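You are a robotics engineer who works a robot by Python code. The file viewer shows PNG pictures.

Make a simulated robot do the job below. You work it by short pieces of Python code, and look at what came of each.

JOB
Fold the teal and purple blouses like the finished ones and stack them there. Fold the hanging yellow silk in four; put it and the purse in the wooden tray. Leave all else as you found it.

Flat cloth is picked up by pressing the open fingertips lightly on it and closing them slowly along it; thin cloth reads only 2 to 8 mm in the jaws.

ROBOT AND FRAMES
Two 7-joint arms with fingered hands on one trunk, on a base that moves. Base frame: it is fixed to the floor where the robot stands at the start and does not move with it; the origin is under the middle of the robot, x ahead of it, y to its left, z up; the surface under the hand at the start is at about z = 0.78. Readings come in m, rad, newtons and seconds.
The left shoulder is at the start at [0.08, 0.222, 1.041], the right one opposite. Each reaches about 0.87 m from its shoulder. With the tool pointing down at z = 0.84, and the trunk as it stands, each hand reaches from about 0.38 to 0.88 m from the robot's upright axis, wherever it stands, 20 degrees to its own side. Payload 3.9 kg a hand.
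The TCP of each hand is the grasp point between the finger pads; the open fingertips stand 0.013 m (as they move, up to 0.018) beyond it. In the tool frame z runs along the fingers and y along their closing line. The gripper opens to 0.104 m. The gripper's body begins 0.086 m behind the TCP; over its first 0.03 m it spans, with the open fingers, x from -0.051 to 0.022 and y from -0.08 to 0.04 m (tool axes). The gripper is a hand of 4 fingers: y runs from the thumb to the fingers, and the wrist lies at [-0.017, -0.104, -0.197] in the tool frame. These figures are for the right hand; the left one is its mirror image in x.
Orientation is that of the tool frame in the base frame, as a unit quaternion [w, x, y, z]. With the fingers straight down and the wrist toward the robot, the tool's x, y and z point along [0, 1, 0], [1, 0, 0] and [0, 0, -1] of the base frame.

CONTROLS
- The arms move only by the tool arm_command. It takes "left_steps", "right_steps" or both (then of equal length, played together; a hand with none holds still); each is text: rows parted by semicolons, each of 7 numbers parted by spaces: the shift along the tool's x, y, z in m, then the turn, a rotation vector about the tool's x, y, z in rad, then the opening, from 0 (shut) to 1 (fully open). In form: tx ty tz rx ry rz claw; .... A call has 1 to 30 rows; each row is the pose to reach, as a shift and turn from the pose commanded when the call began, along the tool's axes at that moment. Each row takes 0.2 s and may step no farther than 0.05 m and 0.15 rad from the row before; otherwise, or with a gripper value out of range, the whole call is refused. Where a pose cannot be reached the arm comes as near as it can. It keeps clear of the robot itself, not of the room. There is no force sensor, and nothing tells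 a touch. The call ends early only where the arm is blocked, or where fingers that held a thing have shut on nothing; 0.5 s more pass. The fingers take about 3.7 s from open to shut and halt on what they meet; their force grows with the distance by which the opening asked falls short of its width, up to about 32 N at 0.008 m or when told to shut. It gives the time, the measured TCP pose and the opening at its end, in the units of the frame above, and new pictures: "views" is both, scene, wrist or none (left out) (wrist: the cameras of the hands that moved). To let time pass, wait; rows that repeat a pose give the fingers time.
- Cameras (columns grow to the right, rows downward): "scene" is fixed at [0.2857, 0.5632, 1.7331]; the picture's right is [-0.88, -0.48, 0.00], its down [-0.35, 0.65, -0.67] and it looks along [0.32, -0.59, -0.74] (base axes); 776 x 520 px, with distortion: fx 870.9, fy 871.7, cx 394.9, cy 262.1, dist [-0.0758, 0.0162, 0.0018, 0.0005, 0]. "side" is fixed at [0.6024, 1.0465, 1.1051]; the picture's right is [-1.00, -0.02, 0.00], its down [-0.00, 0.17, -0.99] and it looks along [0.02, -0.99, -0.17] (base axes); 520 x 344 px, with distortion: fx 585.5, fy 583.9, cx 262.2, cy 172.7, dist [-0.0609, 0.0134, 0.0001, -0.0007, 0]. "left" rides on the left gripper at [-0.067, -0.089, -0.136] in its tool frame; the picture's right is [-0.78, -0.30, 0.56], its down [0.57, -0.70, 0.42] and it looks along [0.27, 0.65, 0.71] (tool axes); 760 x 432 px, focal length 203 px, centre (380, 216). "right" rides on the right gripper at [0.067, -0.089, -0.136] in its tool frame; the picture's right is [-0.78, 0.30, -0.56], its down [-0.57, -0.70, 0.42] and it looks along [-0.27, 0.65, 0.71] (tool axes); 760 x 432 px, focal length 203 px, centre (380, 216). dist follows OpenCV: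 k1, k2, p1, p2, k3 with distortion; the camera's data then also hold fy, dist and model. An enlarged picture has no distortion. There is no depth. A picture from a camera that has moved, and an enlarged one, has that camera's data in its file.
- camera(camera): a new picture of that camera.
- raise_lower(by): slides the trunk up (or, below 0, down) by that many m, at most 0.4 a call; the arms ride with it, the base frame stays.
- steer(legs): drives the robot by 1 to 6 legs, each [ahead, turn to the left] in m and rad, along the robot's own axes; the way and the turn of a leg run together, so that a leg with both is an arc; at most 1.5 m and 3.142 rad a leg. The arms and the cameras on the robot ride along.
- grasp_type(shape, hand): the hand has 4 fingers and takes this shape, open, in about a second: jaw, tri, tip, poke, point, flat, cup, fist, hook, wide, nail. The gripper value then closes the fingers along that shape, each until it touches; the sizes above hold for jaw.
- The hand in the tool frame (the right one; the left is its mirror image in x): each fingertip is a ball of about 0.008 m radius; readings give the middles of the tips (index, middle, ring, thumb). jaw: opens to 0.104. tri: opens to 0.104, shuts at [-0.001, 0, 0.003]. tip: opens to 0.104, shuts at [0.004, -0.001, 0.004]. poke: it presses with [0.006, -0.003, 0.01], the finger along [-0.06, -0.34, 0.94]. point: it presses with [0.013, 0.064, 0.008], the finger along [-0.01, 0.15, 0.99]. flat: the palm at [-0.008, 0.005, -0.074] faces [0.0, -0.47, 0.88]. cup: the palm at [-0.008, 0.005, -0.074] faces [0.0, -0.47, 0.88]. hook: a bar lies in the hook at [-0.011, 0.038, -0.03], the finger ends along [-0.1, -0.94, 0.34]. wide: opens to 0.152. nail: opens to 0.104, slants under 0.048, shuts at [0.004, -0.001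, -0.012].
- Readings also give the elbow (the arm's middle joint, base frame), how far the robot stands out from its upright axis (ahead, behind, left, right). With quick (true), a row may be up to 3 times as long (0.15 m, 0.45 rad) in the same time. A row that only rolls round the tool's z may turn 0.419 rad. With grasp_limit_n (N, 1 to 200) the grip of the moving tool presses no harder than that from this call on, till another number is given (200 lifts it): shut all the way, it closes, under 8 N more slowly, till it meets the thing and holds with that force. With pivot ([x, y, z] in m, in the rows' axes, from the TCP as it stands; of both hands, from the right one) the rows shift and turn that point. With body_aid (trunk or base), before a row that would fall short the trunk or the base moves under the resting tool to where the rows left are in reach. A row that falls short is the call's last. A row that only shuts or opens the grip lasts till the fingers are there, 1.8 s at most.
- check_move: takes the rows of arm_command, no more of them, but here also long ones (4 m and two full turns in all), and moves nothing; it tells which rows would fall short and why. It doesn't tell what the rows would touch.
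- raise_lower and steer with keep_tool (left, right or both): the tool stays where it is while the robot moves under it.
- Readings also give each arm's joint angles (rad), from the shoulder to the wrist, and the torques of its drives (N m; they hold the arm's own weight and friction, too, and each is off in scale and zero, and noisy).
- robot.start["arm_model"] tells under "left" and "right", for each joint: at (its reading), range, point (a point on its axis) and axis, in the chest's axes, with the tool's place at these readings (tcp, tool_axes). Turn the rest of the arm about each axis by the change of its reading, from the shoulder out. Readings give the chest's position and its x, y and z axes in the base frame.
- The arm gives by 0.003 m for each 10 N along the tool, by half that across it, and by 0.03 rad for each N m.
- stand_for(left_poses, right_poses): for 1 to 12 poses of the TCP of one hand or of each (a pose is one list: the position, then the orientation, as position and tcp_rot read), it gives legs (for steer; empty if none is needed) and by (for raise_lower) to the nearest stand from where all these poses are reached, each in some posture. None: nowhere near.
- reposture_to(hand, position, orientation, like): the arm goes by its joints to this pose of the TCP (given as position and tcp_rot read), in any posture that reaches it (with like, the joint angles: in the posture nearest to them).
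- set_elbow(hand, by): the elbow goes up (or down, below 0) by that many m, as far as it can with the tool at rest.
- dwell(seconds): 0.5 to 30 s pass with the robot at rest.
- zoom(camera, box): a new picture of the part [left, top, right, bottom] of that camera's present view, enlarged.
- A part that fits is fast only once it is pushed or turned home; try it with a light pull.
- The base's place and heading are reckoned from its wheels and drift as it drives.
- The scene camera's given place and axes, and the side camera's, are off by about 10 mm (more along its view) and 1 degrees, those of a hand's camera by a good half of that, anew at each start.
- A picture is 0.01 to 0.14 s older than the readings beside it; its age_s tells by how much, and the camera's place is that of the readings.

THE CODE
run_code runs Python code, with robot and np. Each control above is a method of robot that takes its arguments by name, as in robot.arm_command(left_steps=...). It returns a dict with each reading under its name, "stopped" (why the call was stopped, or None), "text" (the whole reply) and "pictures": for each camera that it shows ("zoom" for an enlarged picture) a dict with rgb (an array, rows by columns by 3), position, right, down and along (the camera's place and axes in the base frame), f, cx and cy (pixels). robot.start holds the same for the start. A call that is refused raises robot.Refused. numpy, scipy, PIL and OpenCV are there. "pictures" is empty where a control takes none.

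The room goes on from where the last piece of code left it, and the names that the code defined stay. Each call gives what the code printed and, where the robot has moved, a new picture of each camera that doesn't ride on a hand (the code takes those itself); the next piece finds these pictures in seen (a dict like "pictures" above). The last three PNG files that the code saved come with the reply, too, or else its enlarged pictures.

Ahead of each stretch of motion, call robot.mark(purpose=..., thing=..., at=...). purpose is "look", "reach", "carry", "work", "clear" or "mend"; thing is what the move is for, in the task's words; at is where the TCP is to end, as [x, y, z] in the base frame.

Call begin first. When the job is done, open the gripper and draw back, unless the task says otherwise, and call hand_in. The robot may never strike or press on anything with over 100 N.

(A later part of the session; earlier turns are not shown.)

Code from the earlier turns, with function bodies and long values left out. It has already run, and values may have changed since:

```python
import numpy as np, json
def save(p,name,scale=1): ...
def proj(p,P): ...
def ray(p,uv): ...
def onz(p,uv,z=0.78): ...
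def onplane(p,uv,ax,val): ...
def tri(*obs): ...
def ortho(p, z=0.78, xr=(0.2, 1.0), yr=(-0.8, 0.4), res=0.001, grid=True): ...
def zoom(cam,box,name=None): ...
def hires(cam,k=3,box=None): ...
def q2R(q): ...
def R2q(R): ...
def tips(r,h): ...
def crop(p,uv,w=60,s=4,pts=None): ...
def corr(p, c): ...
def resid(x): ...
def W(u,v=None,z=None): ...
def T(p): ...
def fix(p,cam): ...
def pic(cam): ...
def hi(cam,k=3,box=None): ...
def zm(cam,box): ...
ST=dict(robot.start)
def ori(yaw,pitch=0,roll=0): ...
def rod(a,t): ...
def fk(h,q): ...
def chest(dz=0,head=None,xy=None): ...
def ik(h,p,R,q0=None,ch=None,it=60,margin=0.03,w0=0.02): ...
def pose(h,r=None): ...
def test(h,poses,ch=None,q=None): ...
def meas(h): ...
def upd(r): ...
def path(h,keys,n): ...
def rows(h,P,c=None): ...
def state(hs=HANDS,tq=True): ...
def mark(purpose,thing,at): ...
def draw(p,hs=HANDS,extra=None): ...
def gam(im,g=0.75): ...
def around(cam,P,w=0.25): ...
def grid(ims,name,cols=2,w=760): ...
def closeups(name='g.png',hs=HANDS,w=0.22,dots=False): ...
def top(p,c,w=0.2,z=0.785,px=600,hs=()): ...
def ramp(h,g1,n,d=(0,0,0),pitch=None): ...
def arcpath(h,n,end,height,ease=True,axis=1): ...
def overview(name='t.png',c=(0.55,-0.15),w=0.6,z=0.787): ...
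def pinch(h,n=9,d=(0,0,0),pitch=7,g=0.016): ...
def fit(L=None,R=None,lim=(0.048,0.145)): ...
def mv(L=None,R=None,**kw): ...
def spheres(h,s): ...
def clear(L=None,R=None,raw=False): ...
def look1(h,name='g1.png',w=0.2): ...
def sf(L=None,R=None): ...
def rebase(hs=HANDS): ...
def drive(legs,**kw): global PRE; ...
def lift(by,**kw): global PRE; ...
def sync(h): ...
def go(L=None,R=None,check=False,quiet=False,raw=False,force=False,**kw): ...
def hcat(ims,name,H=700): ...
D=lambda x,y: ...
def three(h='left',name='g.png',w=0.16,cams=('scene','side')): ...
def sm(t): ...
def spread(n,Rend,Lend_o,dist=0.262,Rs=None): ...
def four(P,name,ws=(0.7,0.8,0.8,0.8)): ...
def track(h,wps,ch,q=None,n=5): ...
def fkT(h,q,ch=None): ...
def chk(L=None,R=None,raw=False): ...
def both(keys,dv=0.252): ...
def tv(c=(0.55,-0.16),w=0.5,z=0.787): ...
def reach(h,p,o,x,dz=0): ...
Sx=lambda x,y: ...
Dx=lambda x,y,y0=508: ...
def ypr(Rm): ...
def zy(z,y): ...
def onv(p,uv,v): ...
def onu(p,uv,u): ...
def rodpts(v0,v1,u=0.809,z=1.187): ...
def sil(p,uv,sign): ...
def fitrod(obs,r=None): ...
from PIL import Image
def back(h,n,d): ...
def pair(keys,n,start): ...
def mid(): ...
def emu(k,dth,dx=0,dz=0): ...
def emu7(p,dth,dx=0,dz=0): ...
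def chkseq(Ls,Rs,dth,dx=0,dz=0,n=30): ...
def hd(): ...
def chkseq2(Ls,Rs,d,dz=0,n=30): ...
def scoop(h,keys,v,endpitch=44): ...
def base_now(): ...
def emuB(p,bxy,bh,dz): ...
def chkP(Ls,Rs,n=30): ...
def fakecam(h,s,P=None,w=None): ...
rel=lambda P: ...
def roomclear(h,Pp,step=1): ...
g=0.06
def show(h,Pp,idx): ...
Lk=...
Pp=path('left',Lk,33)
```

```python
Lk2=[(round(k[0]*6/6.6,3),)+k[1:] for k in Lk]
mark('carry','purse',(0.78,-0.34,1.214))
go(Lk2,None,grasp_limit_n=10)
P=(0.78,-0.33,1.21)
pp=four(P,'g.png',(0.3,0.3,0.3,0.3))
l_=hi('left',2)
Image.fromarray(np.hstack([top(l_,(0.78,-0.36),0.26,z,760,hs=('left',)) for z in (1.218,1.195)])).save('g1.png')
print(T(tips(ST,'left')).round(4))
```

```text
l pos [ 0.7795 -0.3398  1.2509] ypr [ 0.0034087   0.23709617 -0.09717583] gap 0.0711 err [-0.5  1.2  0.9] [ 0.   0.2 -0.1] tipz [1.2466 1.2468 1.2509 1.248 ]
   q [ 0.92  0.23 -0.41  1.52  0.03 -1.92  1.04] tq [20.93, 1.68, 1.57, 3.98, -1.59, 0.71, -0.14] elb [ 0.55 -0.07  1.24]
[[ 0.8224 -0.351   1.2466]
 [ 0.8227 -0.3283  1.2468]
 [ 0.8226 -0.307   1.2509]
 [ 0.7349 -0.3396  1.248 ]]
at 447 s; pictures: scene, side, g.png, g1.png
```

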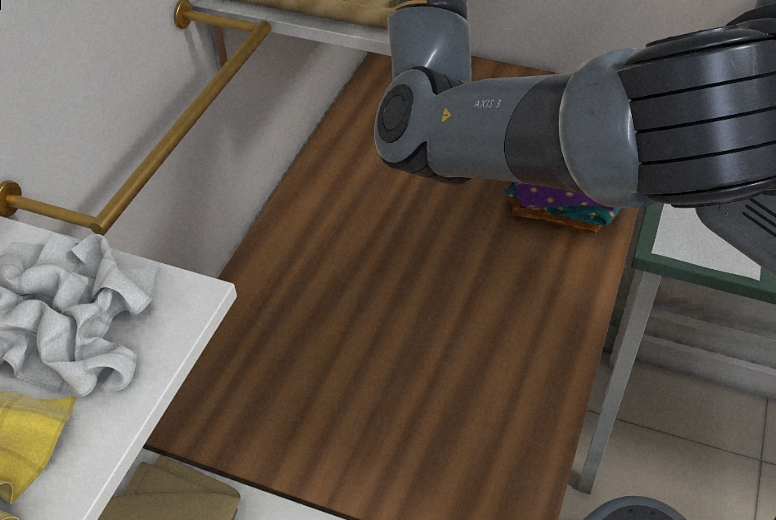

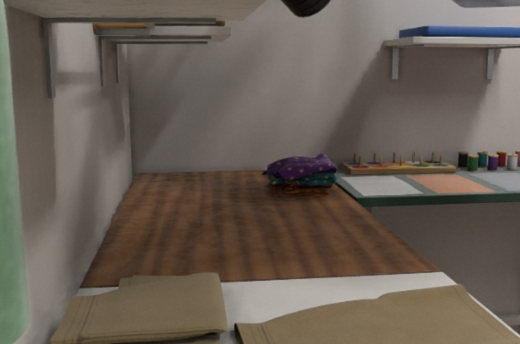

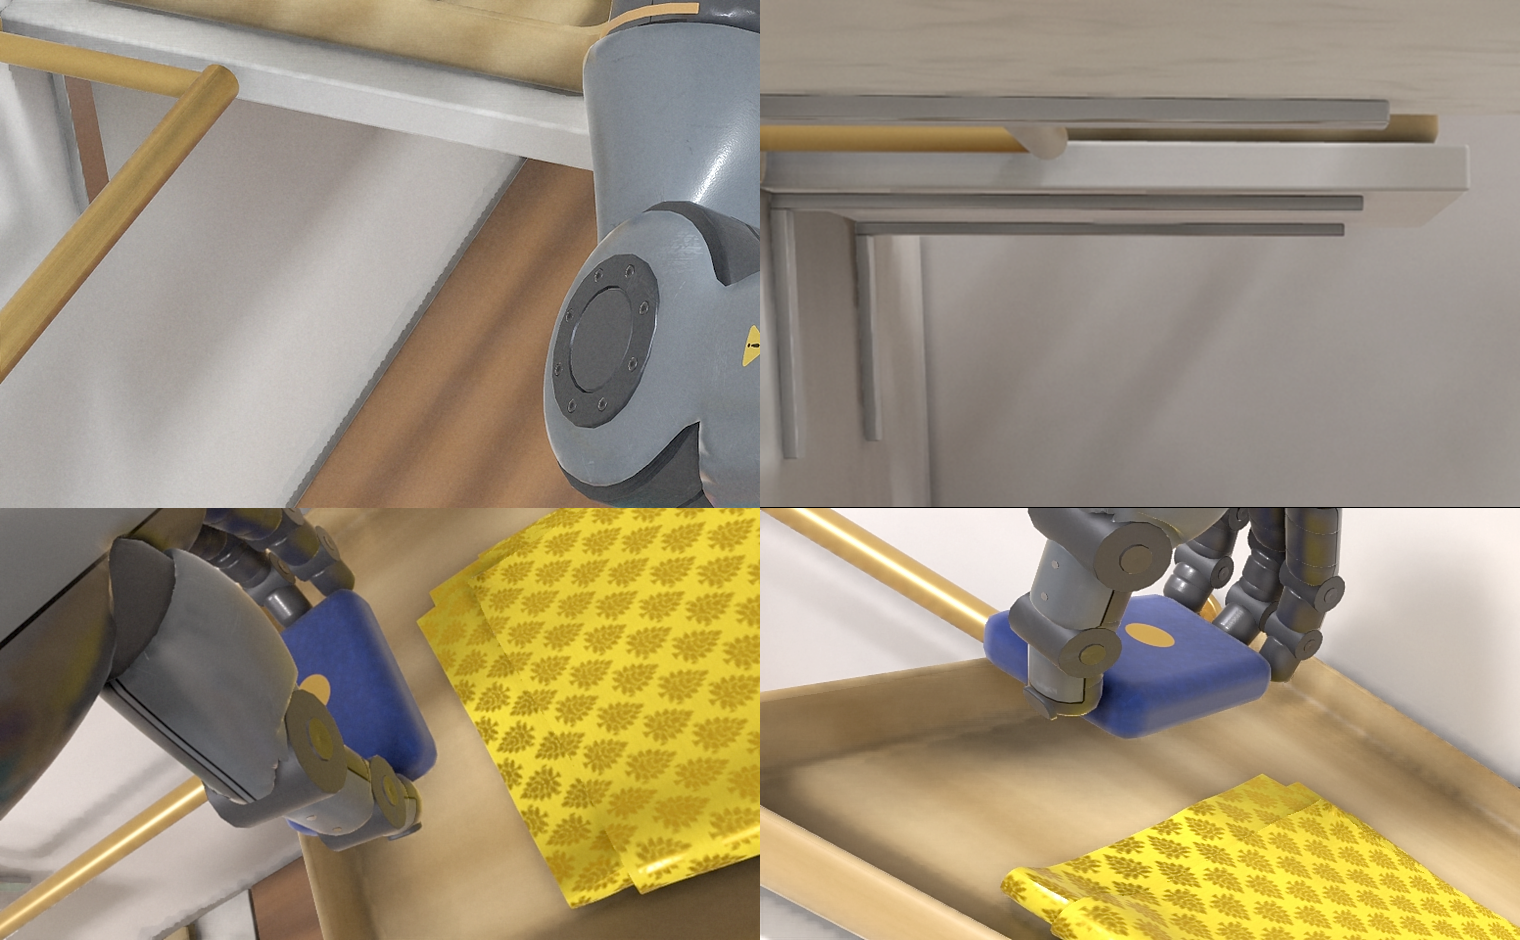

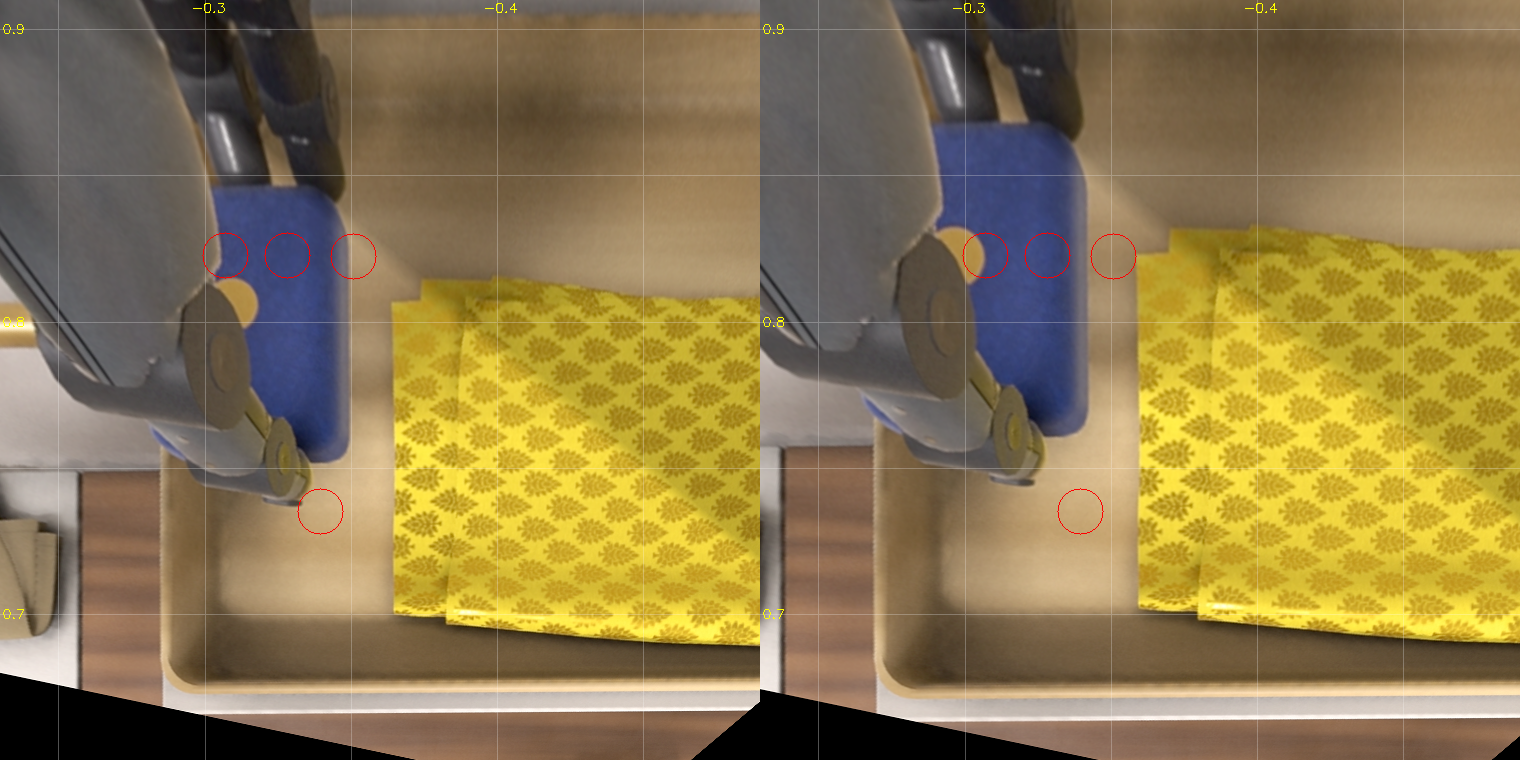

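```python
go([(0.8,0.78,-0.3385,1.222,0,0,0,0.06),(1.6,0.78,-0.3385,1.2105,0,0,0,0.06)],None,grasp_limit_n=10)
a=around('right',(0.77,-0.335,1.2),0.16); b=around('left',(0.77,-0.335,1.2),0.16); c=around('scene',(0.78,-0.3,1.21),0.25)
grid([gam(p['rgb']) for p in (a,b,c,c)],'g.png'); print(T(tips(ST,'left')).round(4))
```

```text
l pos [ 0.7796 -0.3371  1.2112] ypr [ 0.0034087   0.23709617 -0.09717583] gap 0.0711 err [-0.4  1.4  0.7] [ 0.   0.2 -0.1] tipz [1.2069 1.2071 1.2112 1.2083]
   q [ 0.84  0.23 -0.44  1.53  0.   -1.86  1.06] tq [20.75, 2.16, 1.44, 4.16, -1.54, 0.64, -0.04] elb [ 0.54 -0.06  1.22]
[[ 0.8225 -0.3483  1.2069]
 [ 0.8228 -0.3256  1.2071]
 [ 0.8227 -0.3043  1.2112]
 [ 0.735  -0.3369  1.2083]]
at 449 s; pictures: scene, side, g.png
```

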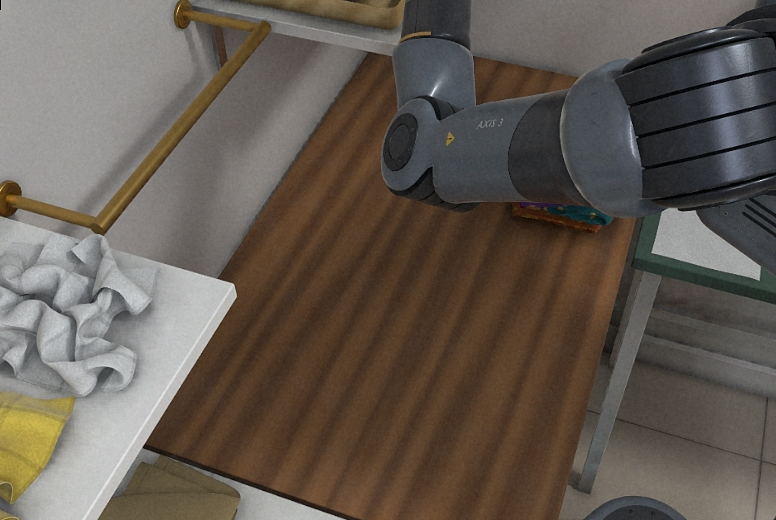

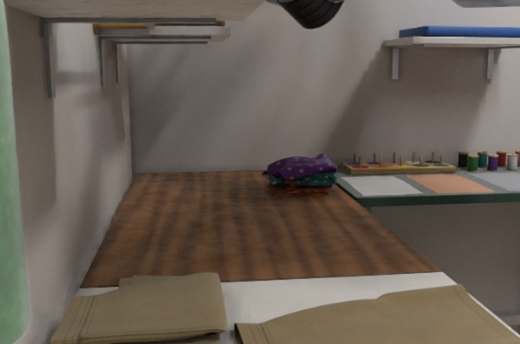

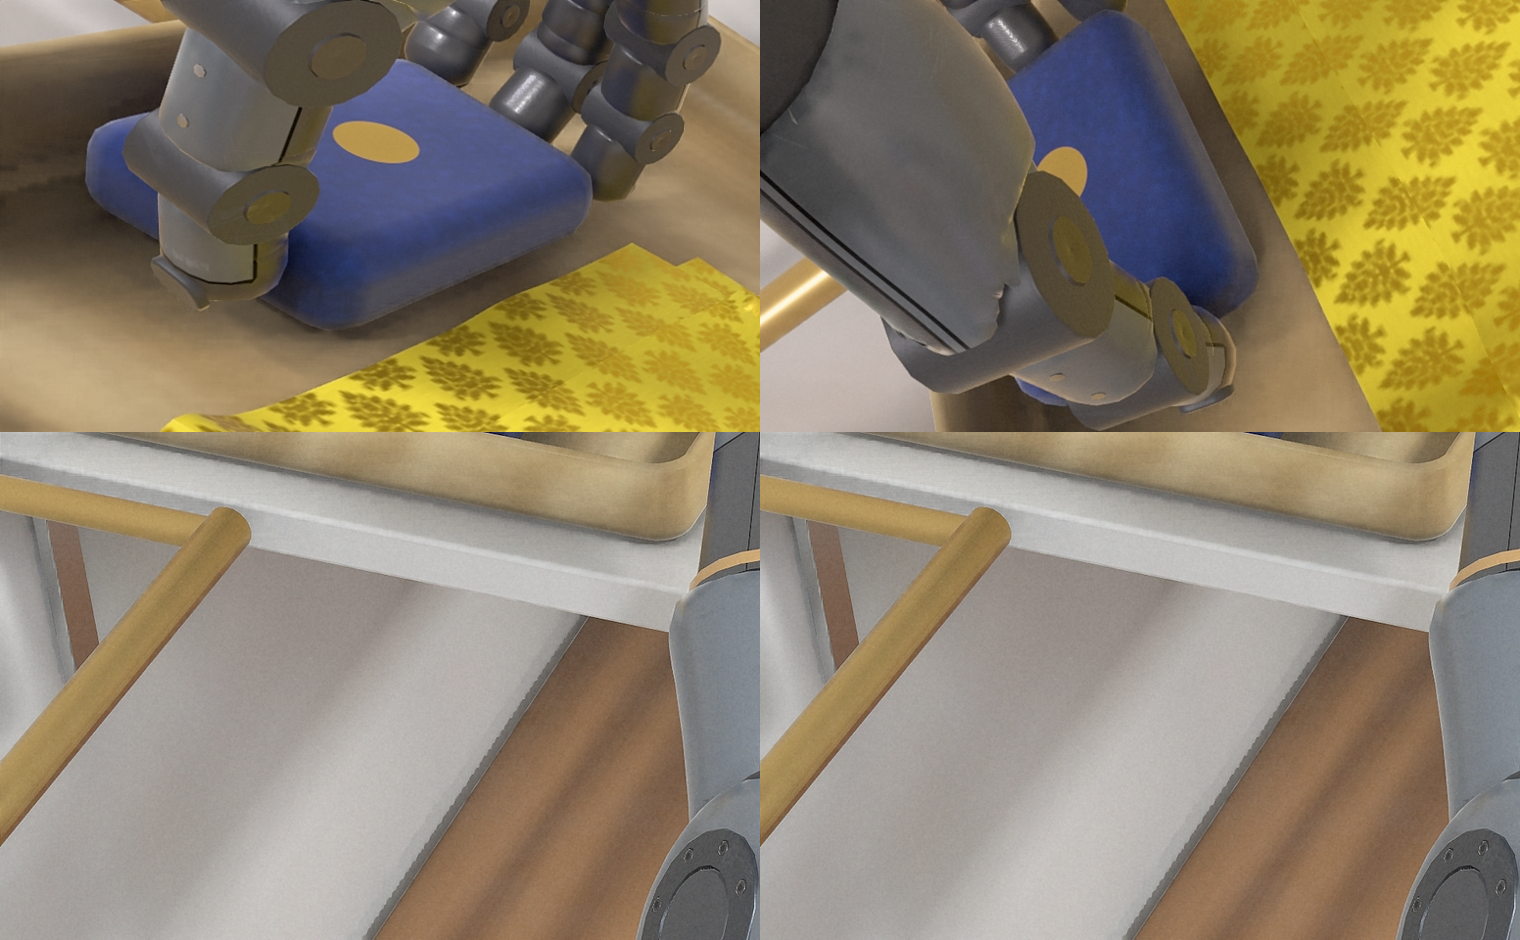

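```python
go([(0.4,0.78,-0.3385,1.2075,0,0,0,0.06)],None,quiet=True)
Lk=[(1.0,0.78,-0.3385,1.208,0,0,0,0.088),(1.8,0.778,-0.3395,1.255,0,2,0,0.094),(3.2,0.675,-0.35,1.315,-3,20,0,0.094)]
print(chk(Lk,None)[:200])
mark('clear','purse',Lk[-1][1:4])
go(Lk,None)
pl=hi('left',2); pr=hi('right',2)
Image.fromarray(np.vstack([gam(pl['rgb']),gam(pr['rgb'])])).save('g1.png')
a=top(pl,(0.77,-0.43),0.36,1.195,760); b=top(pr,(0.77,-0.43),0.36,1.19,760)
Image.fromarray(np.hstack([a,b])).save('g.png')
```

```text
every row is in reach
l pos [ 0.6745 -0.3489  1.3161] ypr [-3.12561248 20.14842343  0.25783537] gap 0.0927 err [-0.5  1.1  1.1] [-0.1  0.1  0.3] tipz [1.3313 1.3311 1.3354 1.295 ]
   q [ 0.81  0.02 -0.55  1.82 -0.51 -2.01  0.91] tq [17.79, -1.92, 0.68, 3.49, -1.15, 0.72, -0.07] elb [ 0.5 -0.1  1.2]
at 455 s; pictures: scene, side, g1.png, g.png
```

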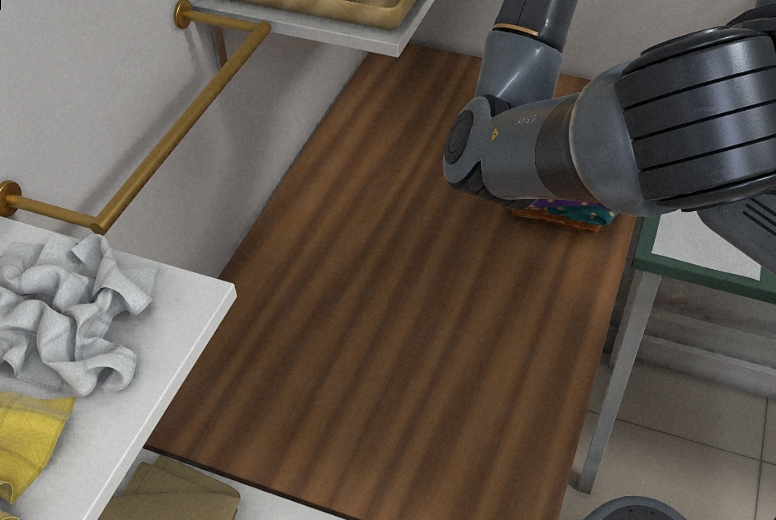

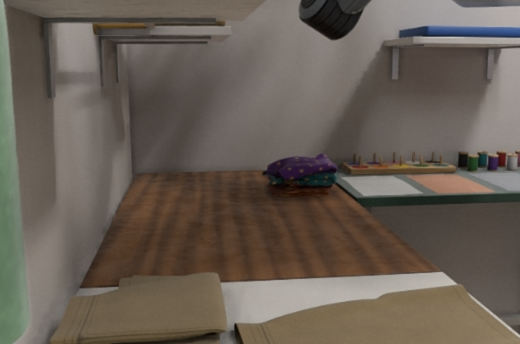

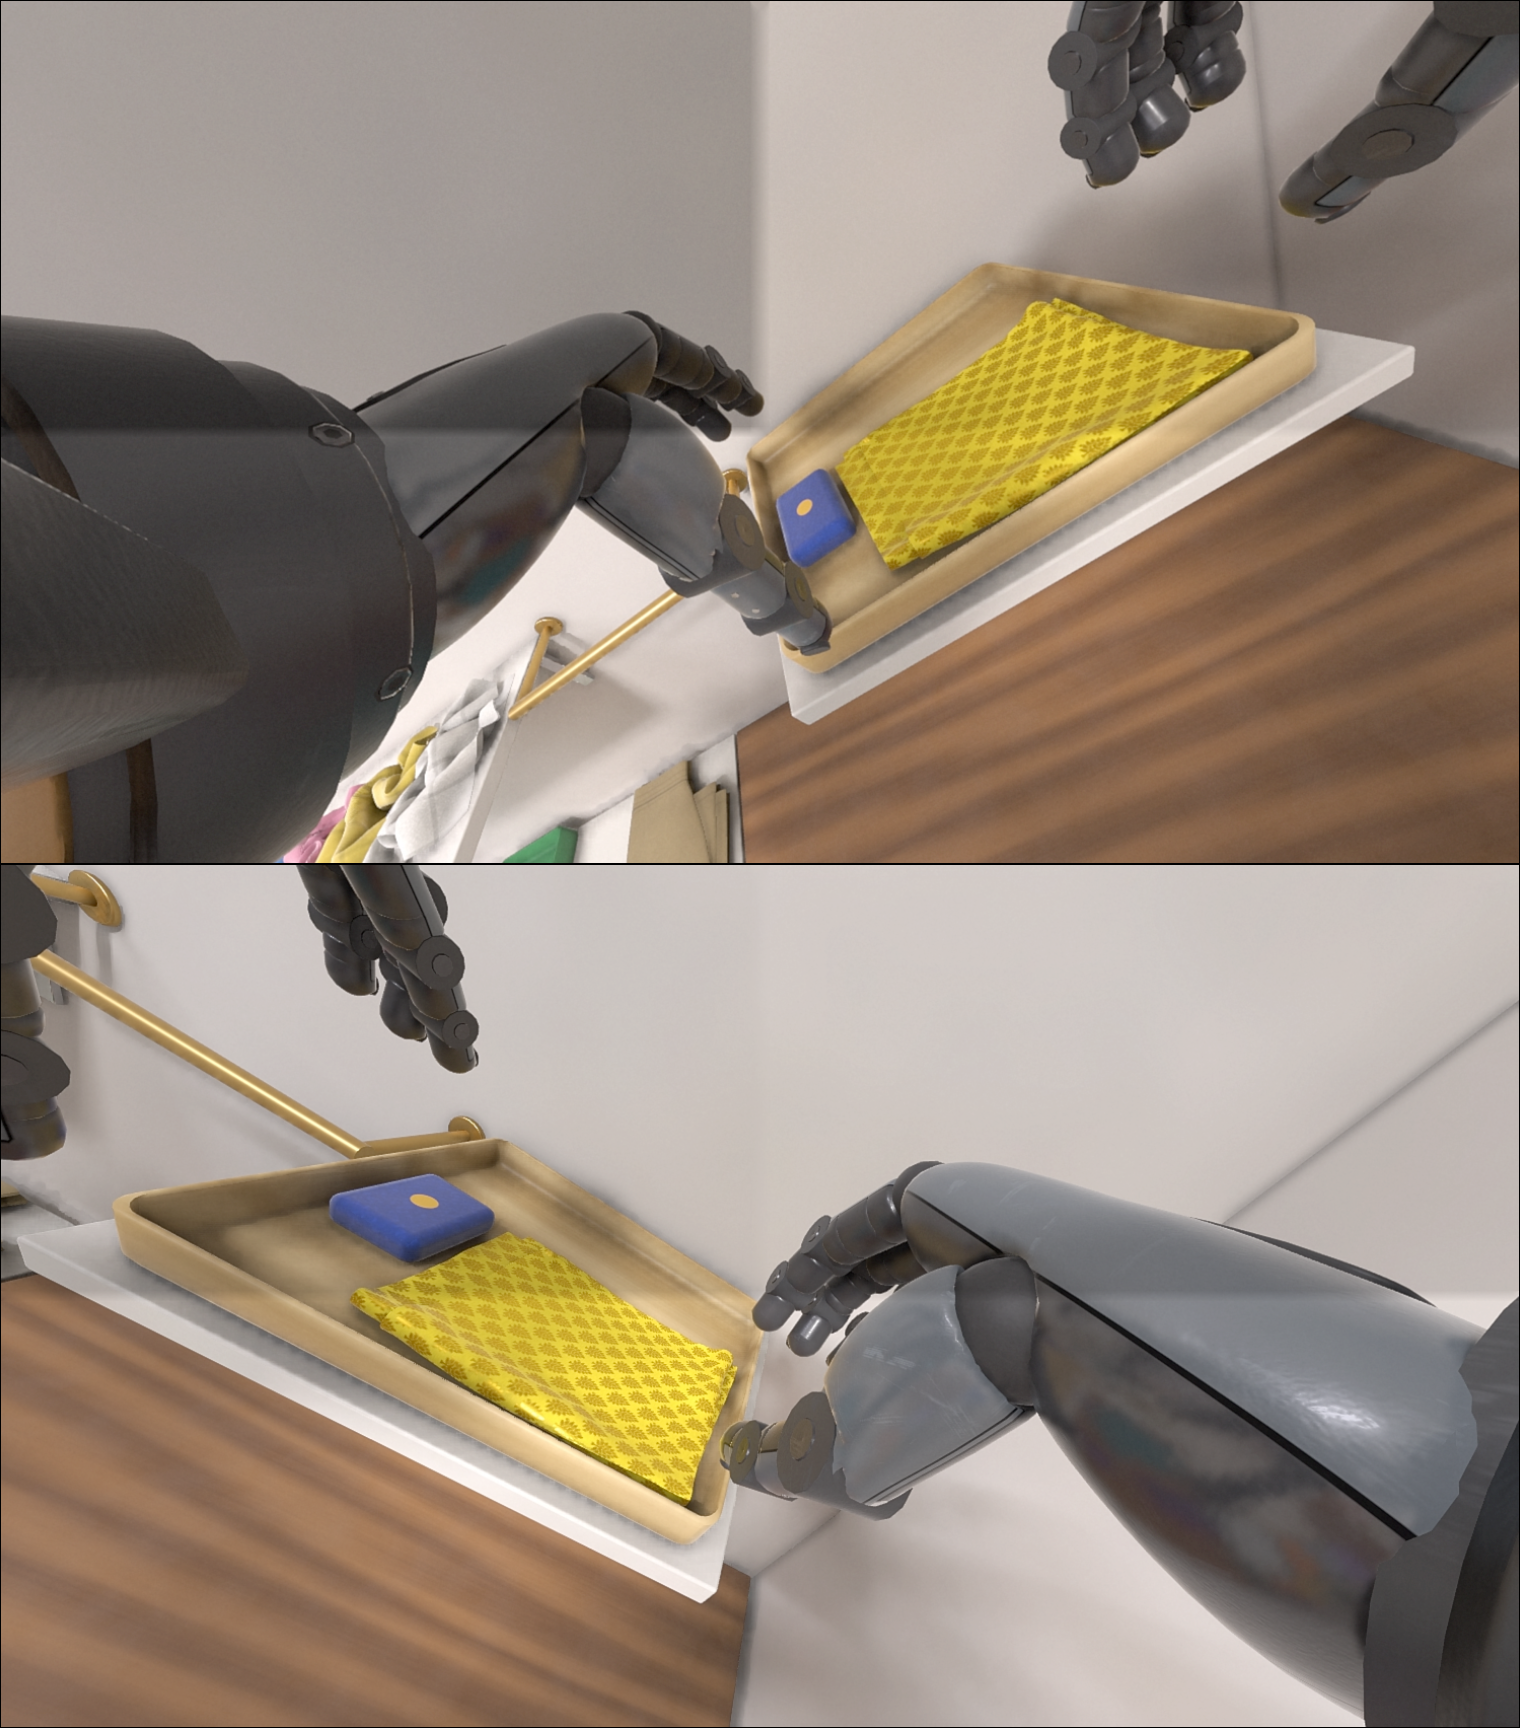

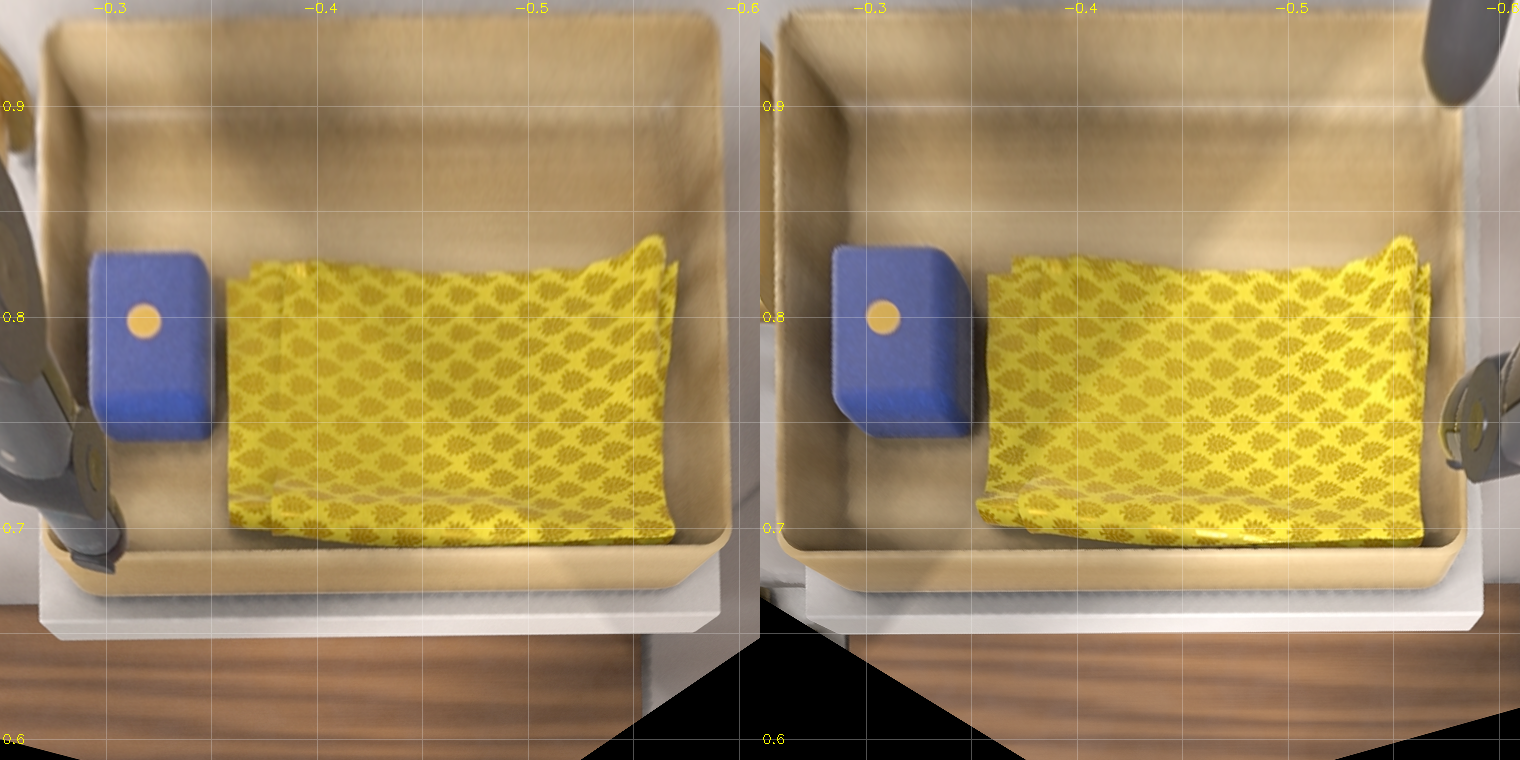

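```python
Rk=[(2.0,0.65,-0.545,1.325,5,24,6,0.094)]
print(chk(None,Rk)[:200])
mark('clear','wooden tray',(0.49,-0.445,1.325))
go(None,Rk)
drive([[-0.18,0]])
s0=robot.start['pictures']; s1=pic('scene'); d1=pic('side')
Image.fromarray(np.hstack([s0['scene']['rgb'],s1['rgb']])).save('g.png')
Image.fromarray(np.hstack([s0['side']['rgb'],d1['rgb']])).resize((1820,602)).save('g1.png')
pp=four((0.465,-0.515,0.84),'g2.png',(0.32,0.32,0.4,0.4))
```

```text
every row is in reach
r pos [ 0.649  -0.5453  1.3239] ypr [ 4.62663573 23.62482024  5.74454961] gap 0.0916 err [-1.  -0.3 -1.1] [-0.4 -0.4 -0.3] tipz [1.3428 1.3409 1.3418 1.2993]
   q [ 2.31  1.17 -2.32  1.85  2.46 -0.08 -0.13] tq [14.93, -0.12, 5.38, -3.61, -0.88, 1.01, 0.06] elb [ 0.16 -0.54  1.6 ]
None [-0.0136, 0.0044, -0.417] [-0.0142, 0.0038, 1.3895]
l pos [ 0.5156 -0.2472  1.3169] ypr [-2.83390531 19.980422    0.04850842] gap 0.0927 err [-0.6  0.7  1.1] [-0.1 -0.   0. ] tipz [1.3319 1.3318 1.3359 1.2959]
   q [ 0.81  0.02 -0.55  1.82 -0.5  -2.01  0.91] tq [16.94, -1.87, 0.71, 3.21, -1.21, 0.94, -0.1] elb [0.34 0.   1.2 ]
r pos [ 0.4903 -0.4433  1.3247] ypr [ 5.03554915 23.81049192  5.64290068] gap 0.0922 err [-1.  -0.3 -1.1] [-0.4 -0.2 -0.4] tipz [1.3437 1.342  1.3428 1.2996]
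   q [ 2.32  1.17 -2.32  1.85  2.46 -0.07 -0.14] tq [15.65, -0.67, 4.97, -3.35, -0.82, 1.16, 0.07] elb [ 0.   -0.44  1.6 ]
at 459 s; pictures: scene, side, g.png, g1.png, g2.png
```

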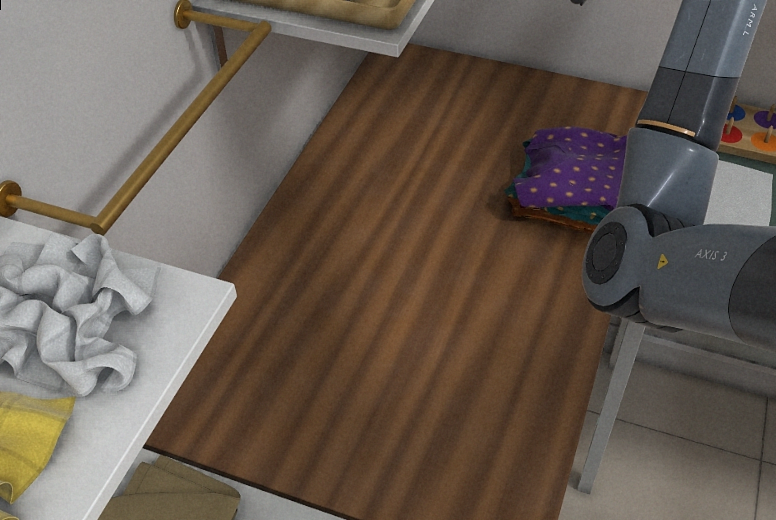

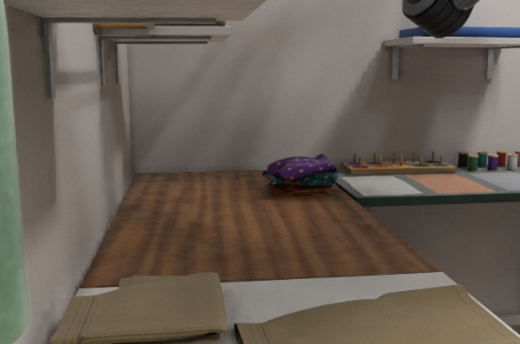

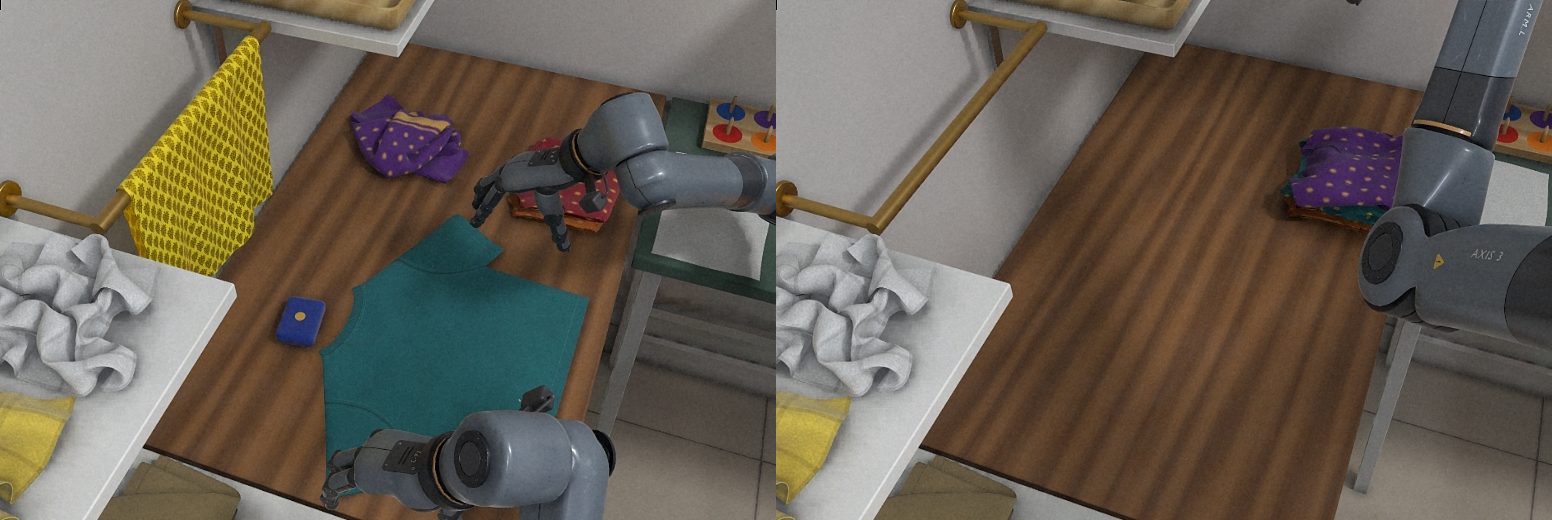

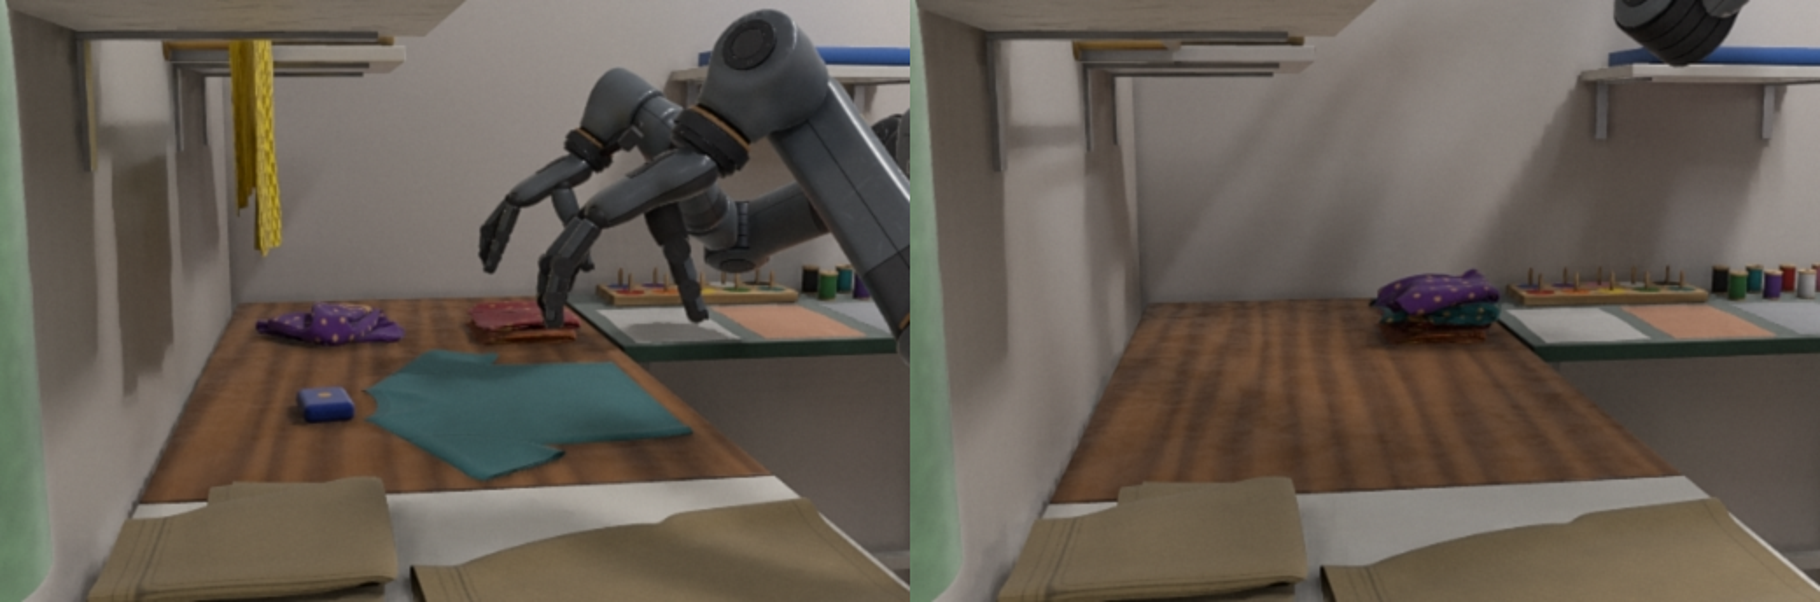

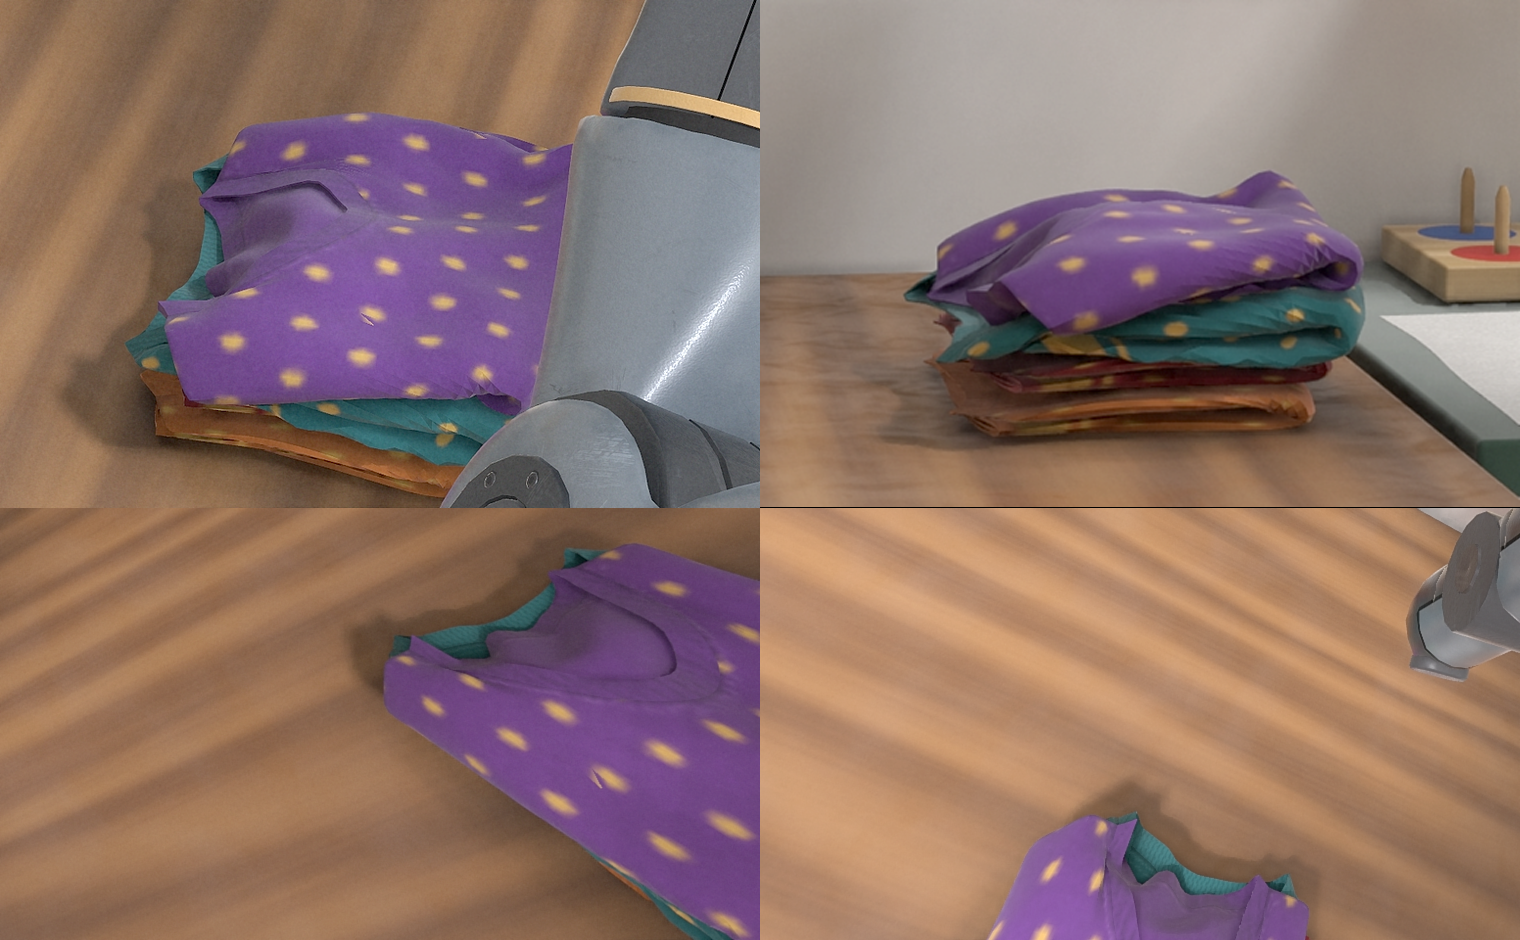

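Request:
hand_in()

```text
Handed in.
```

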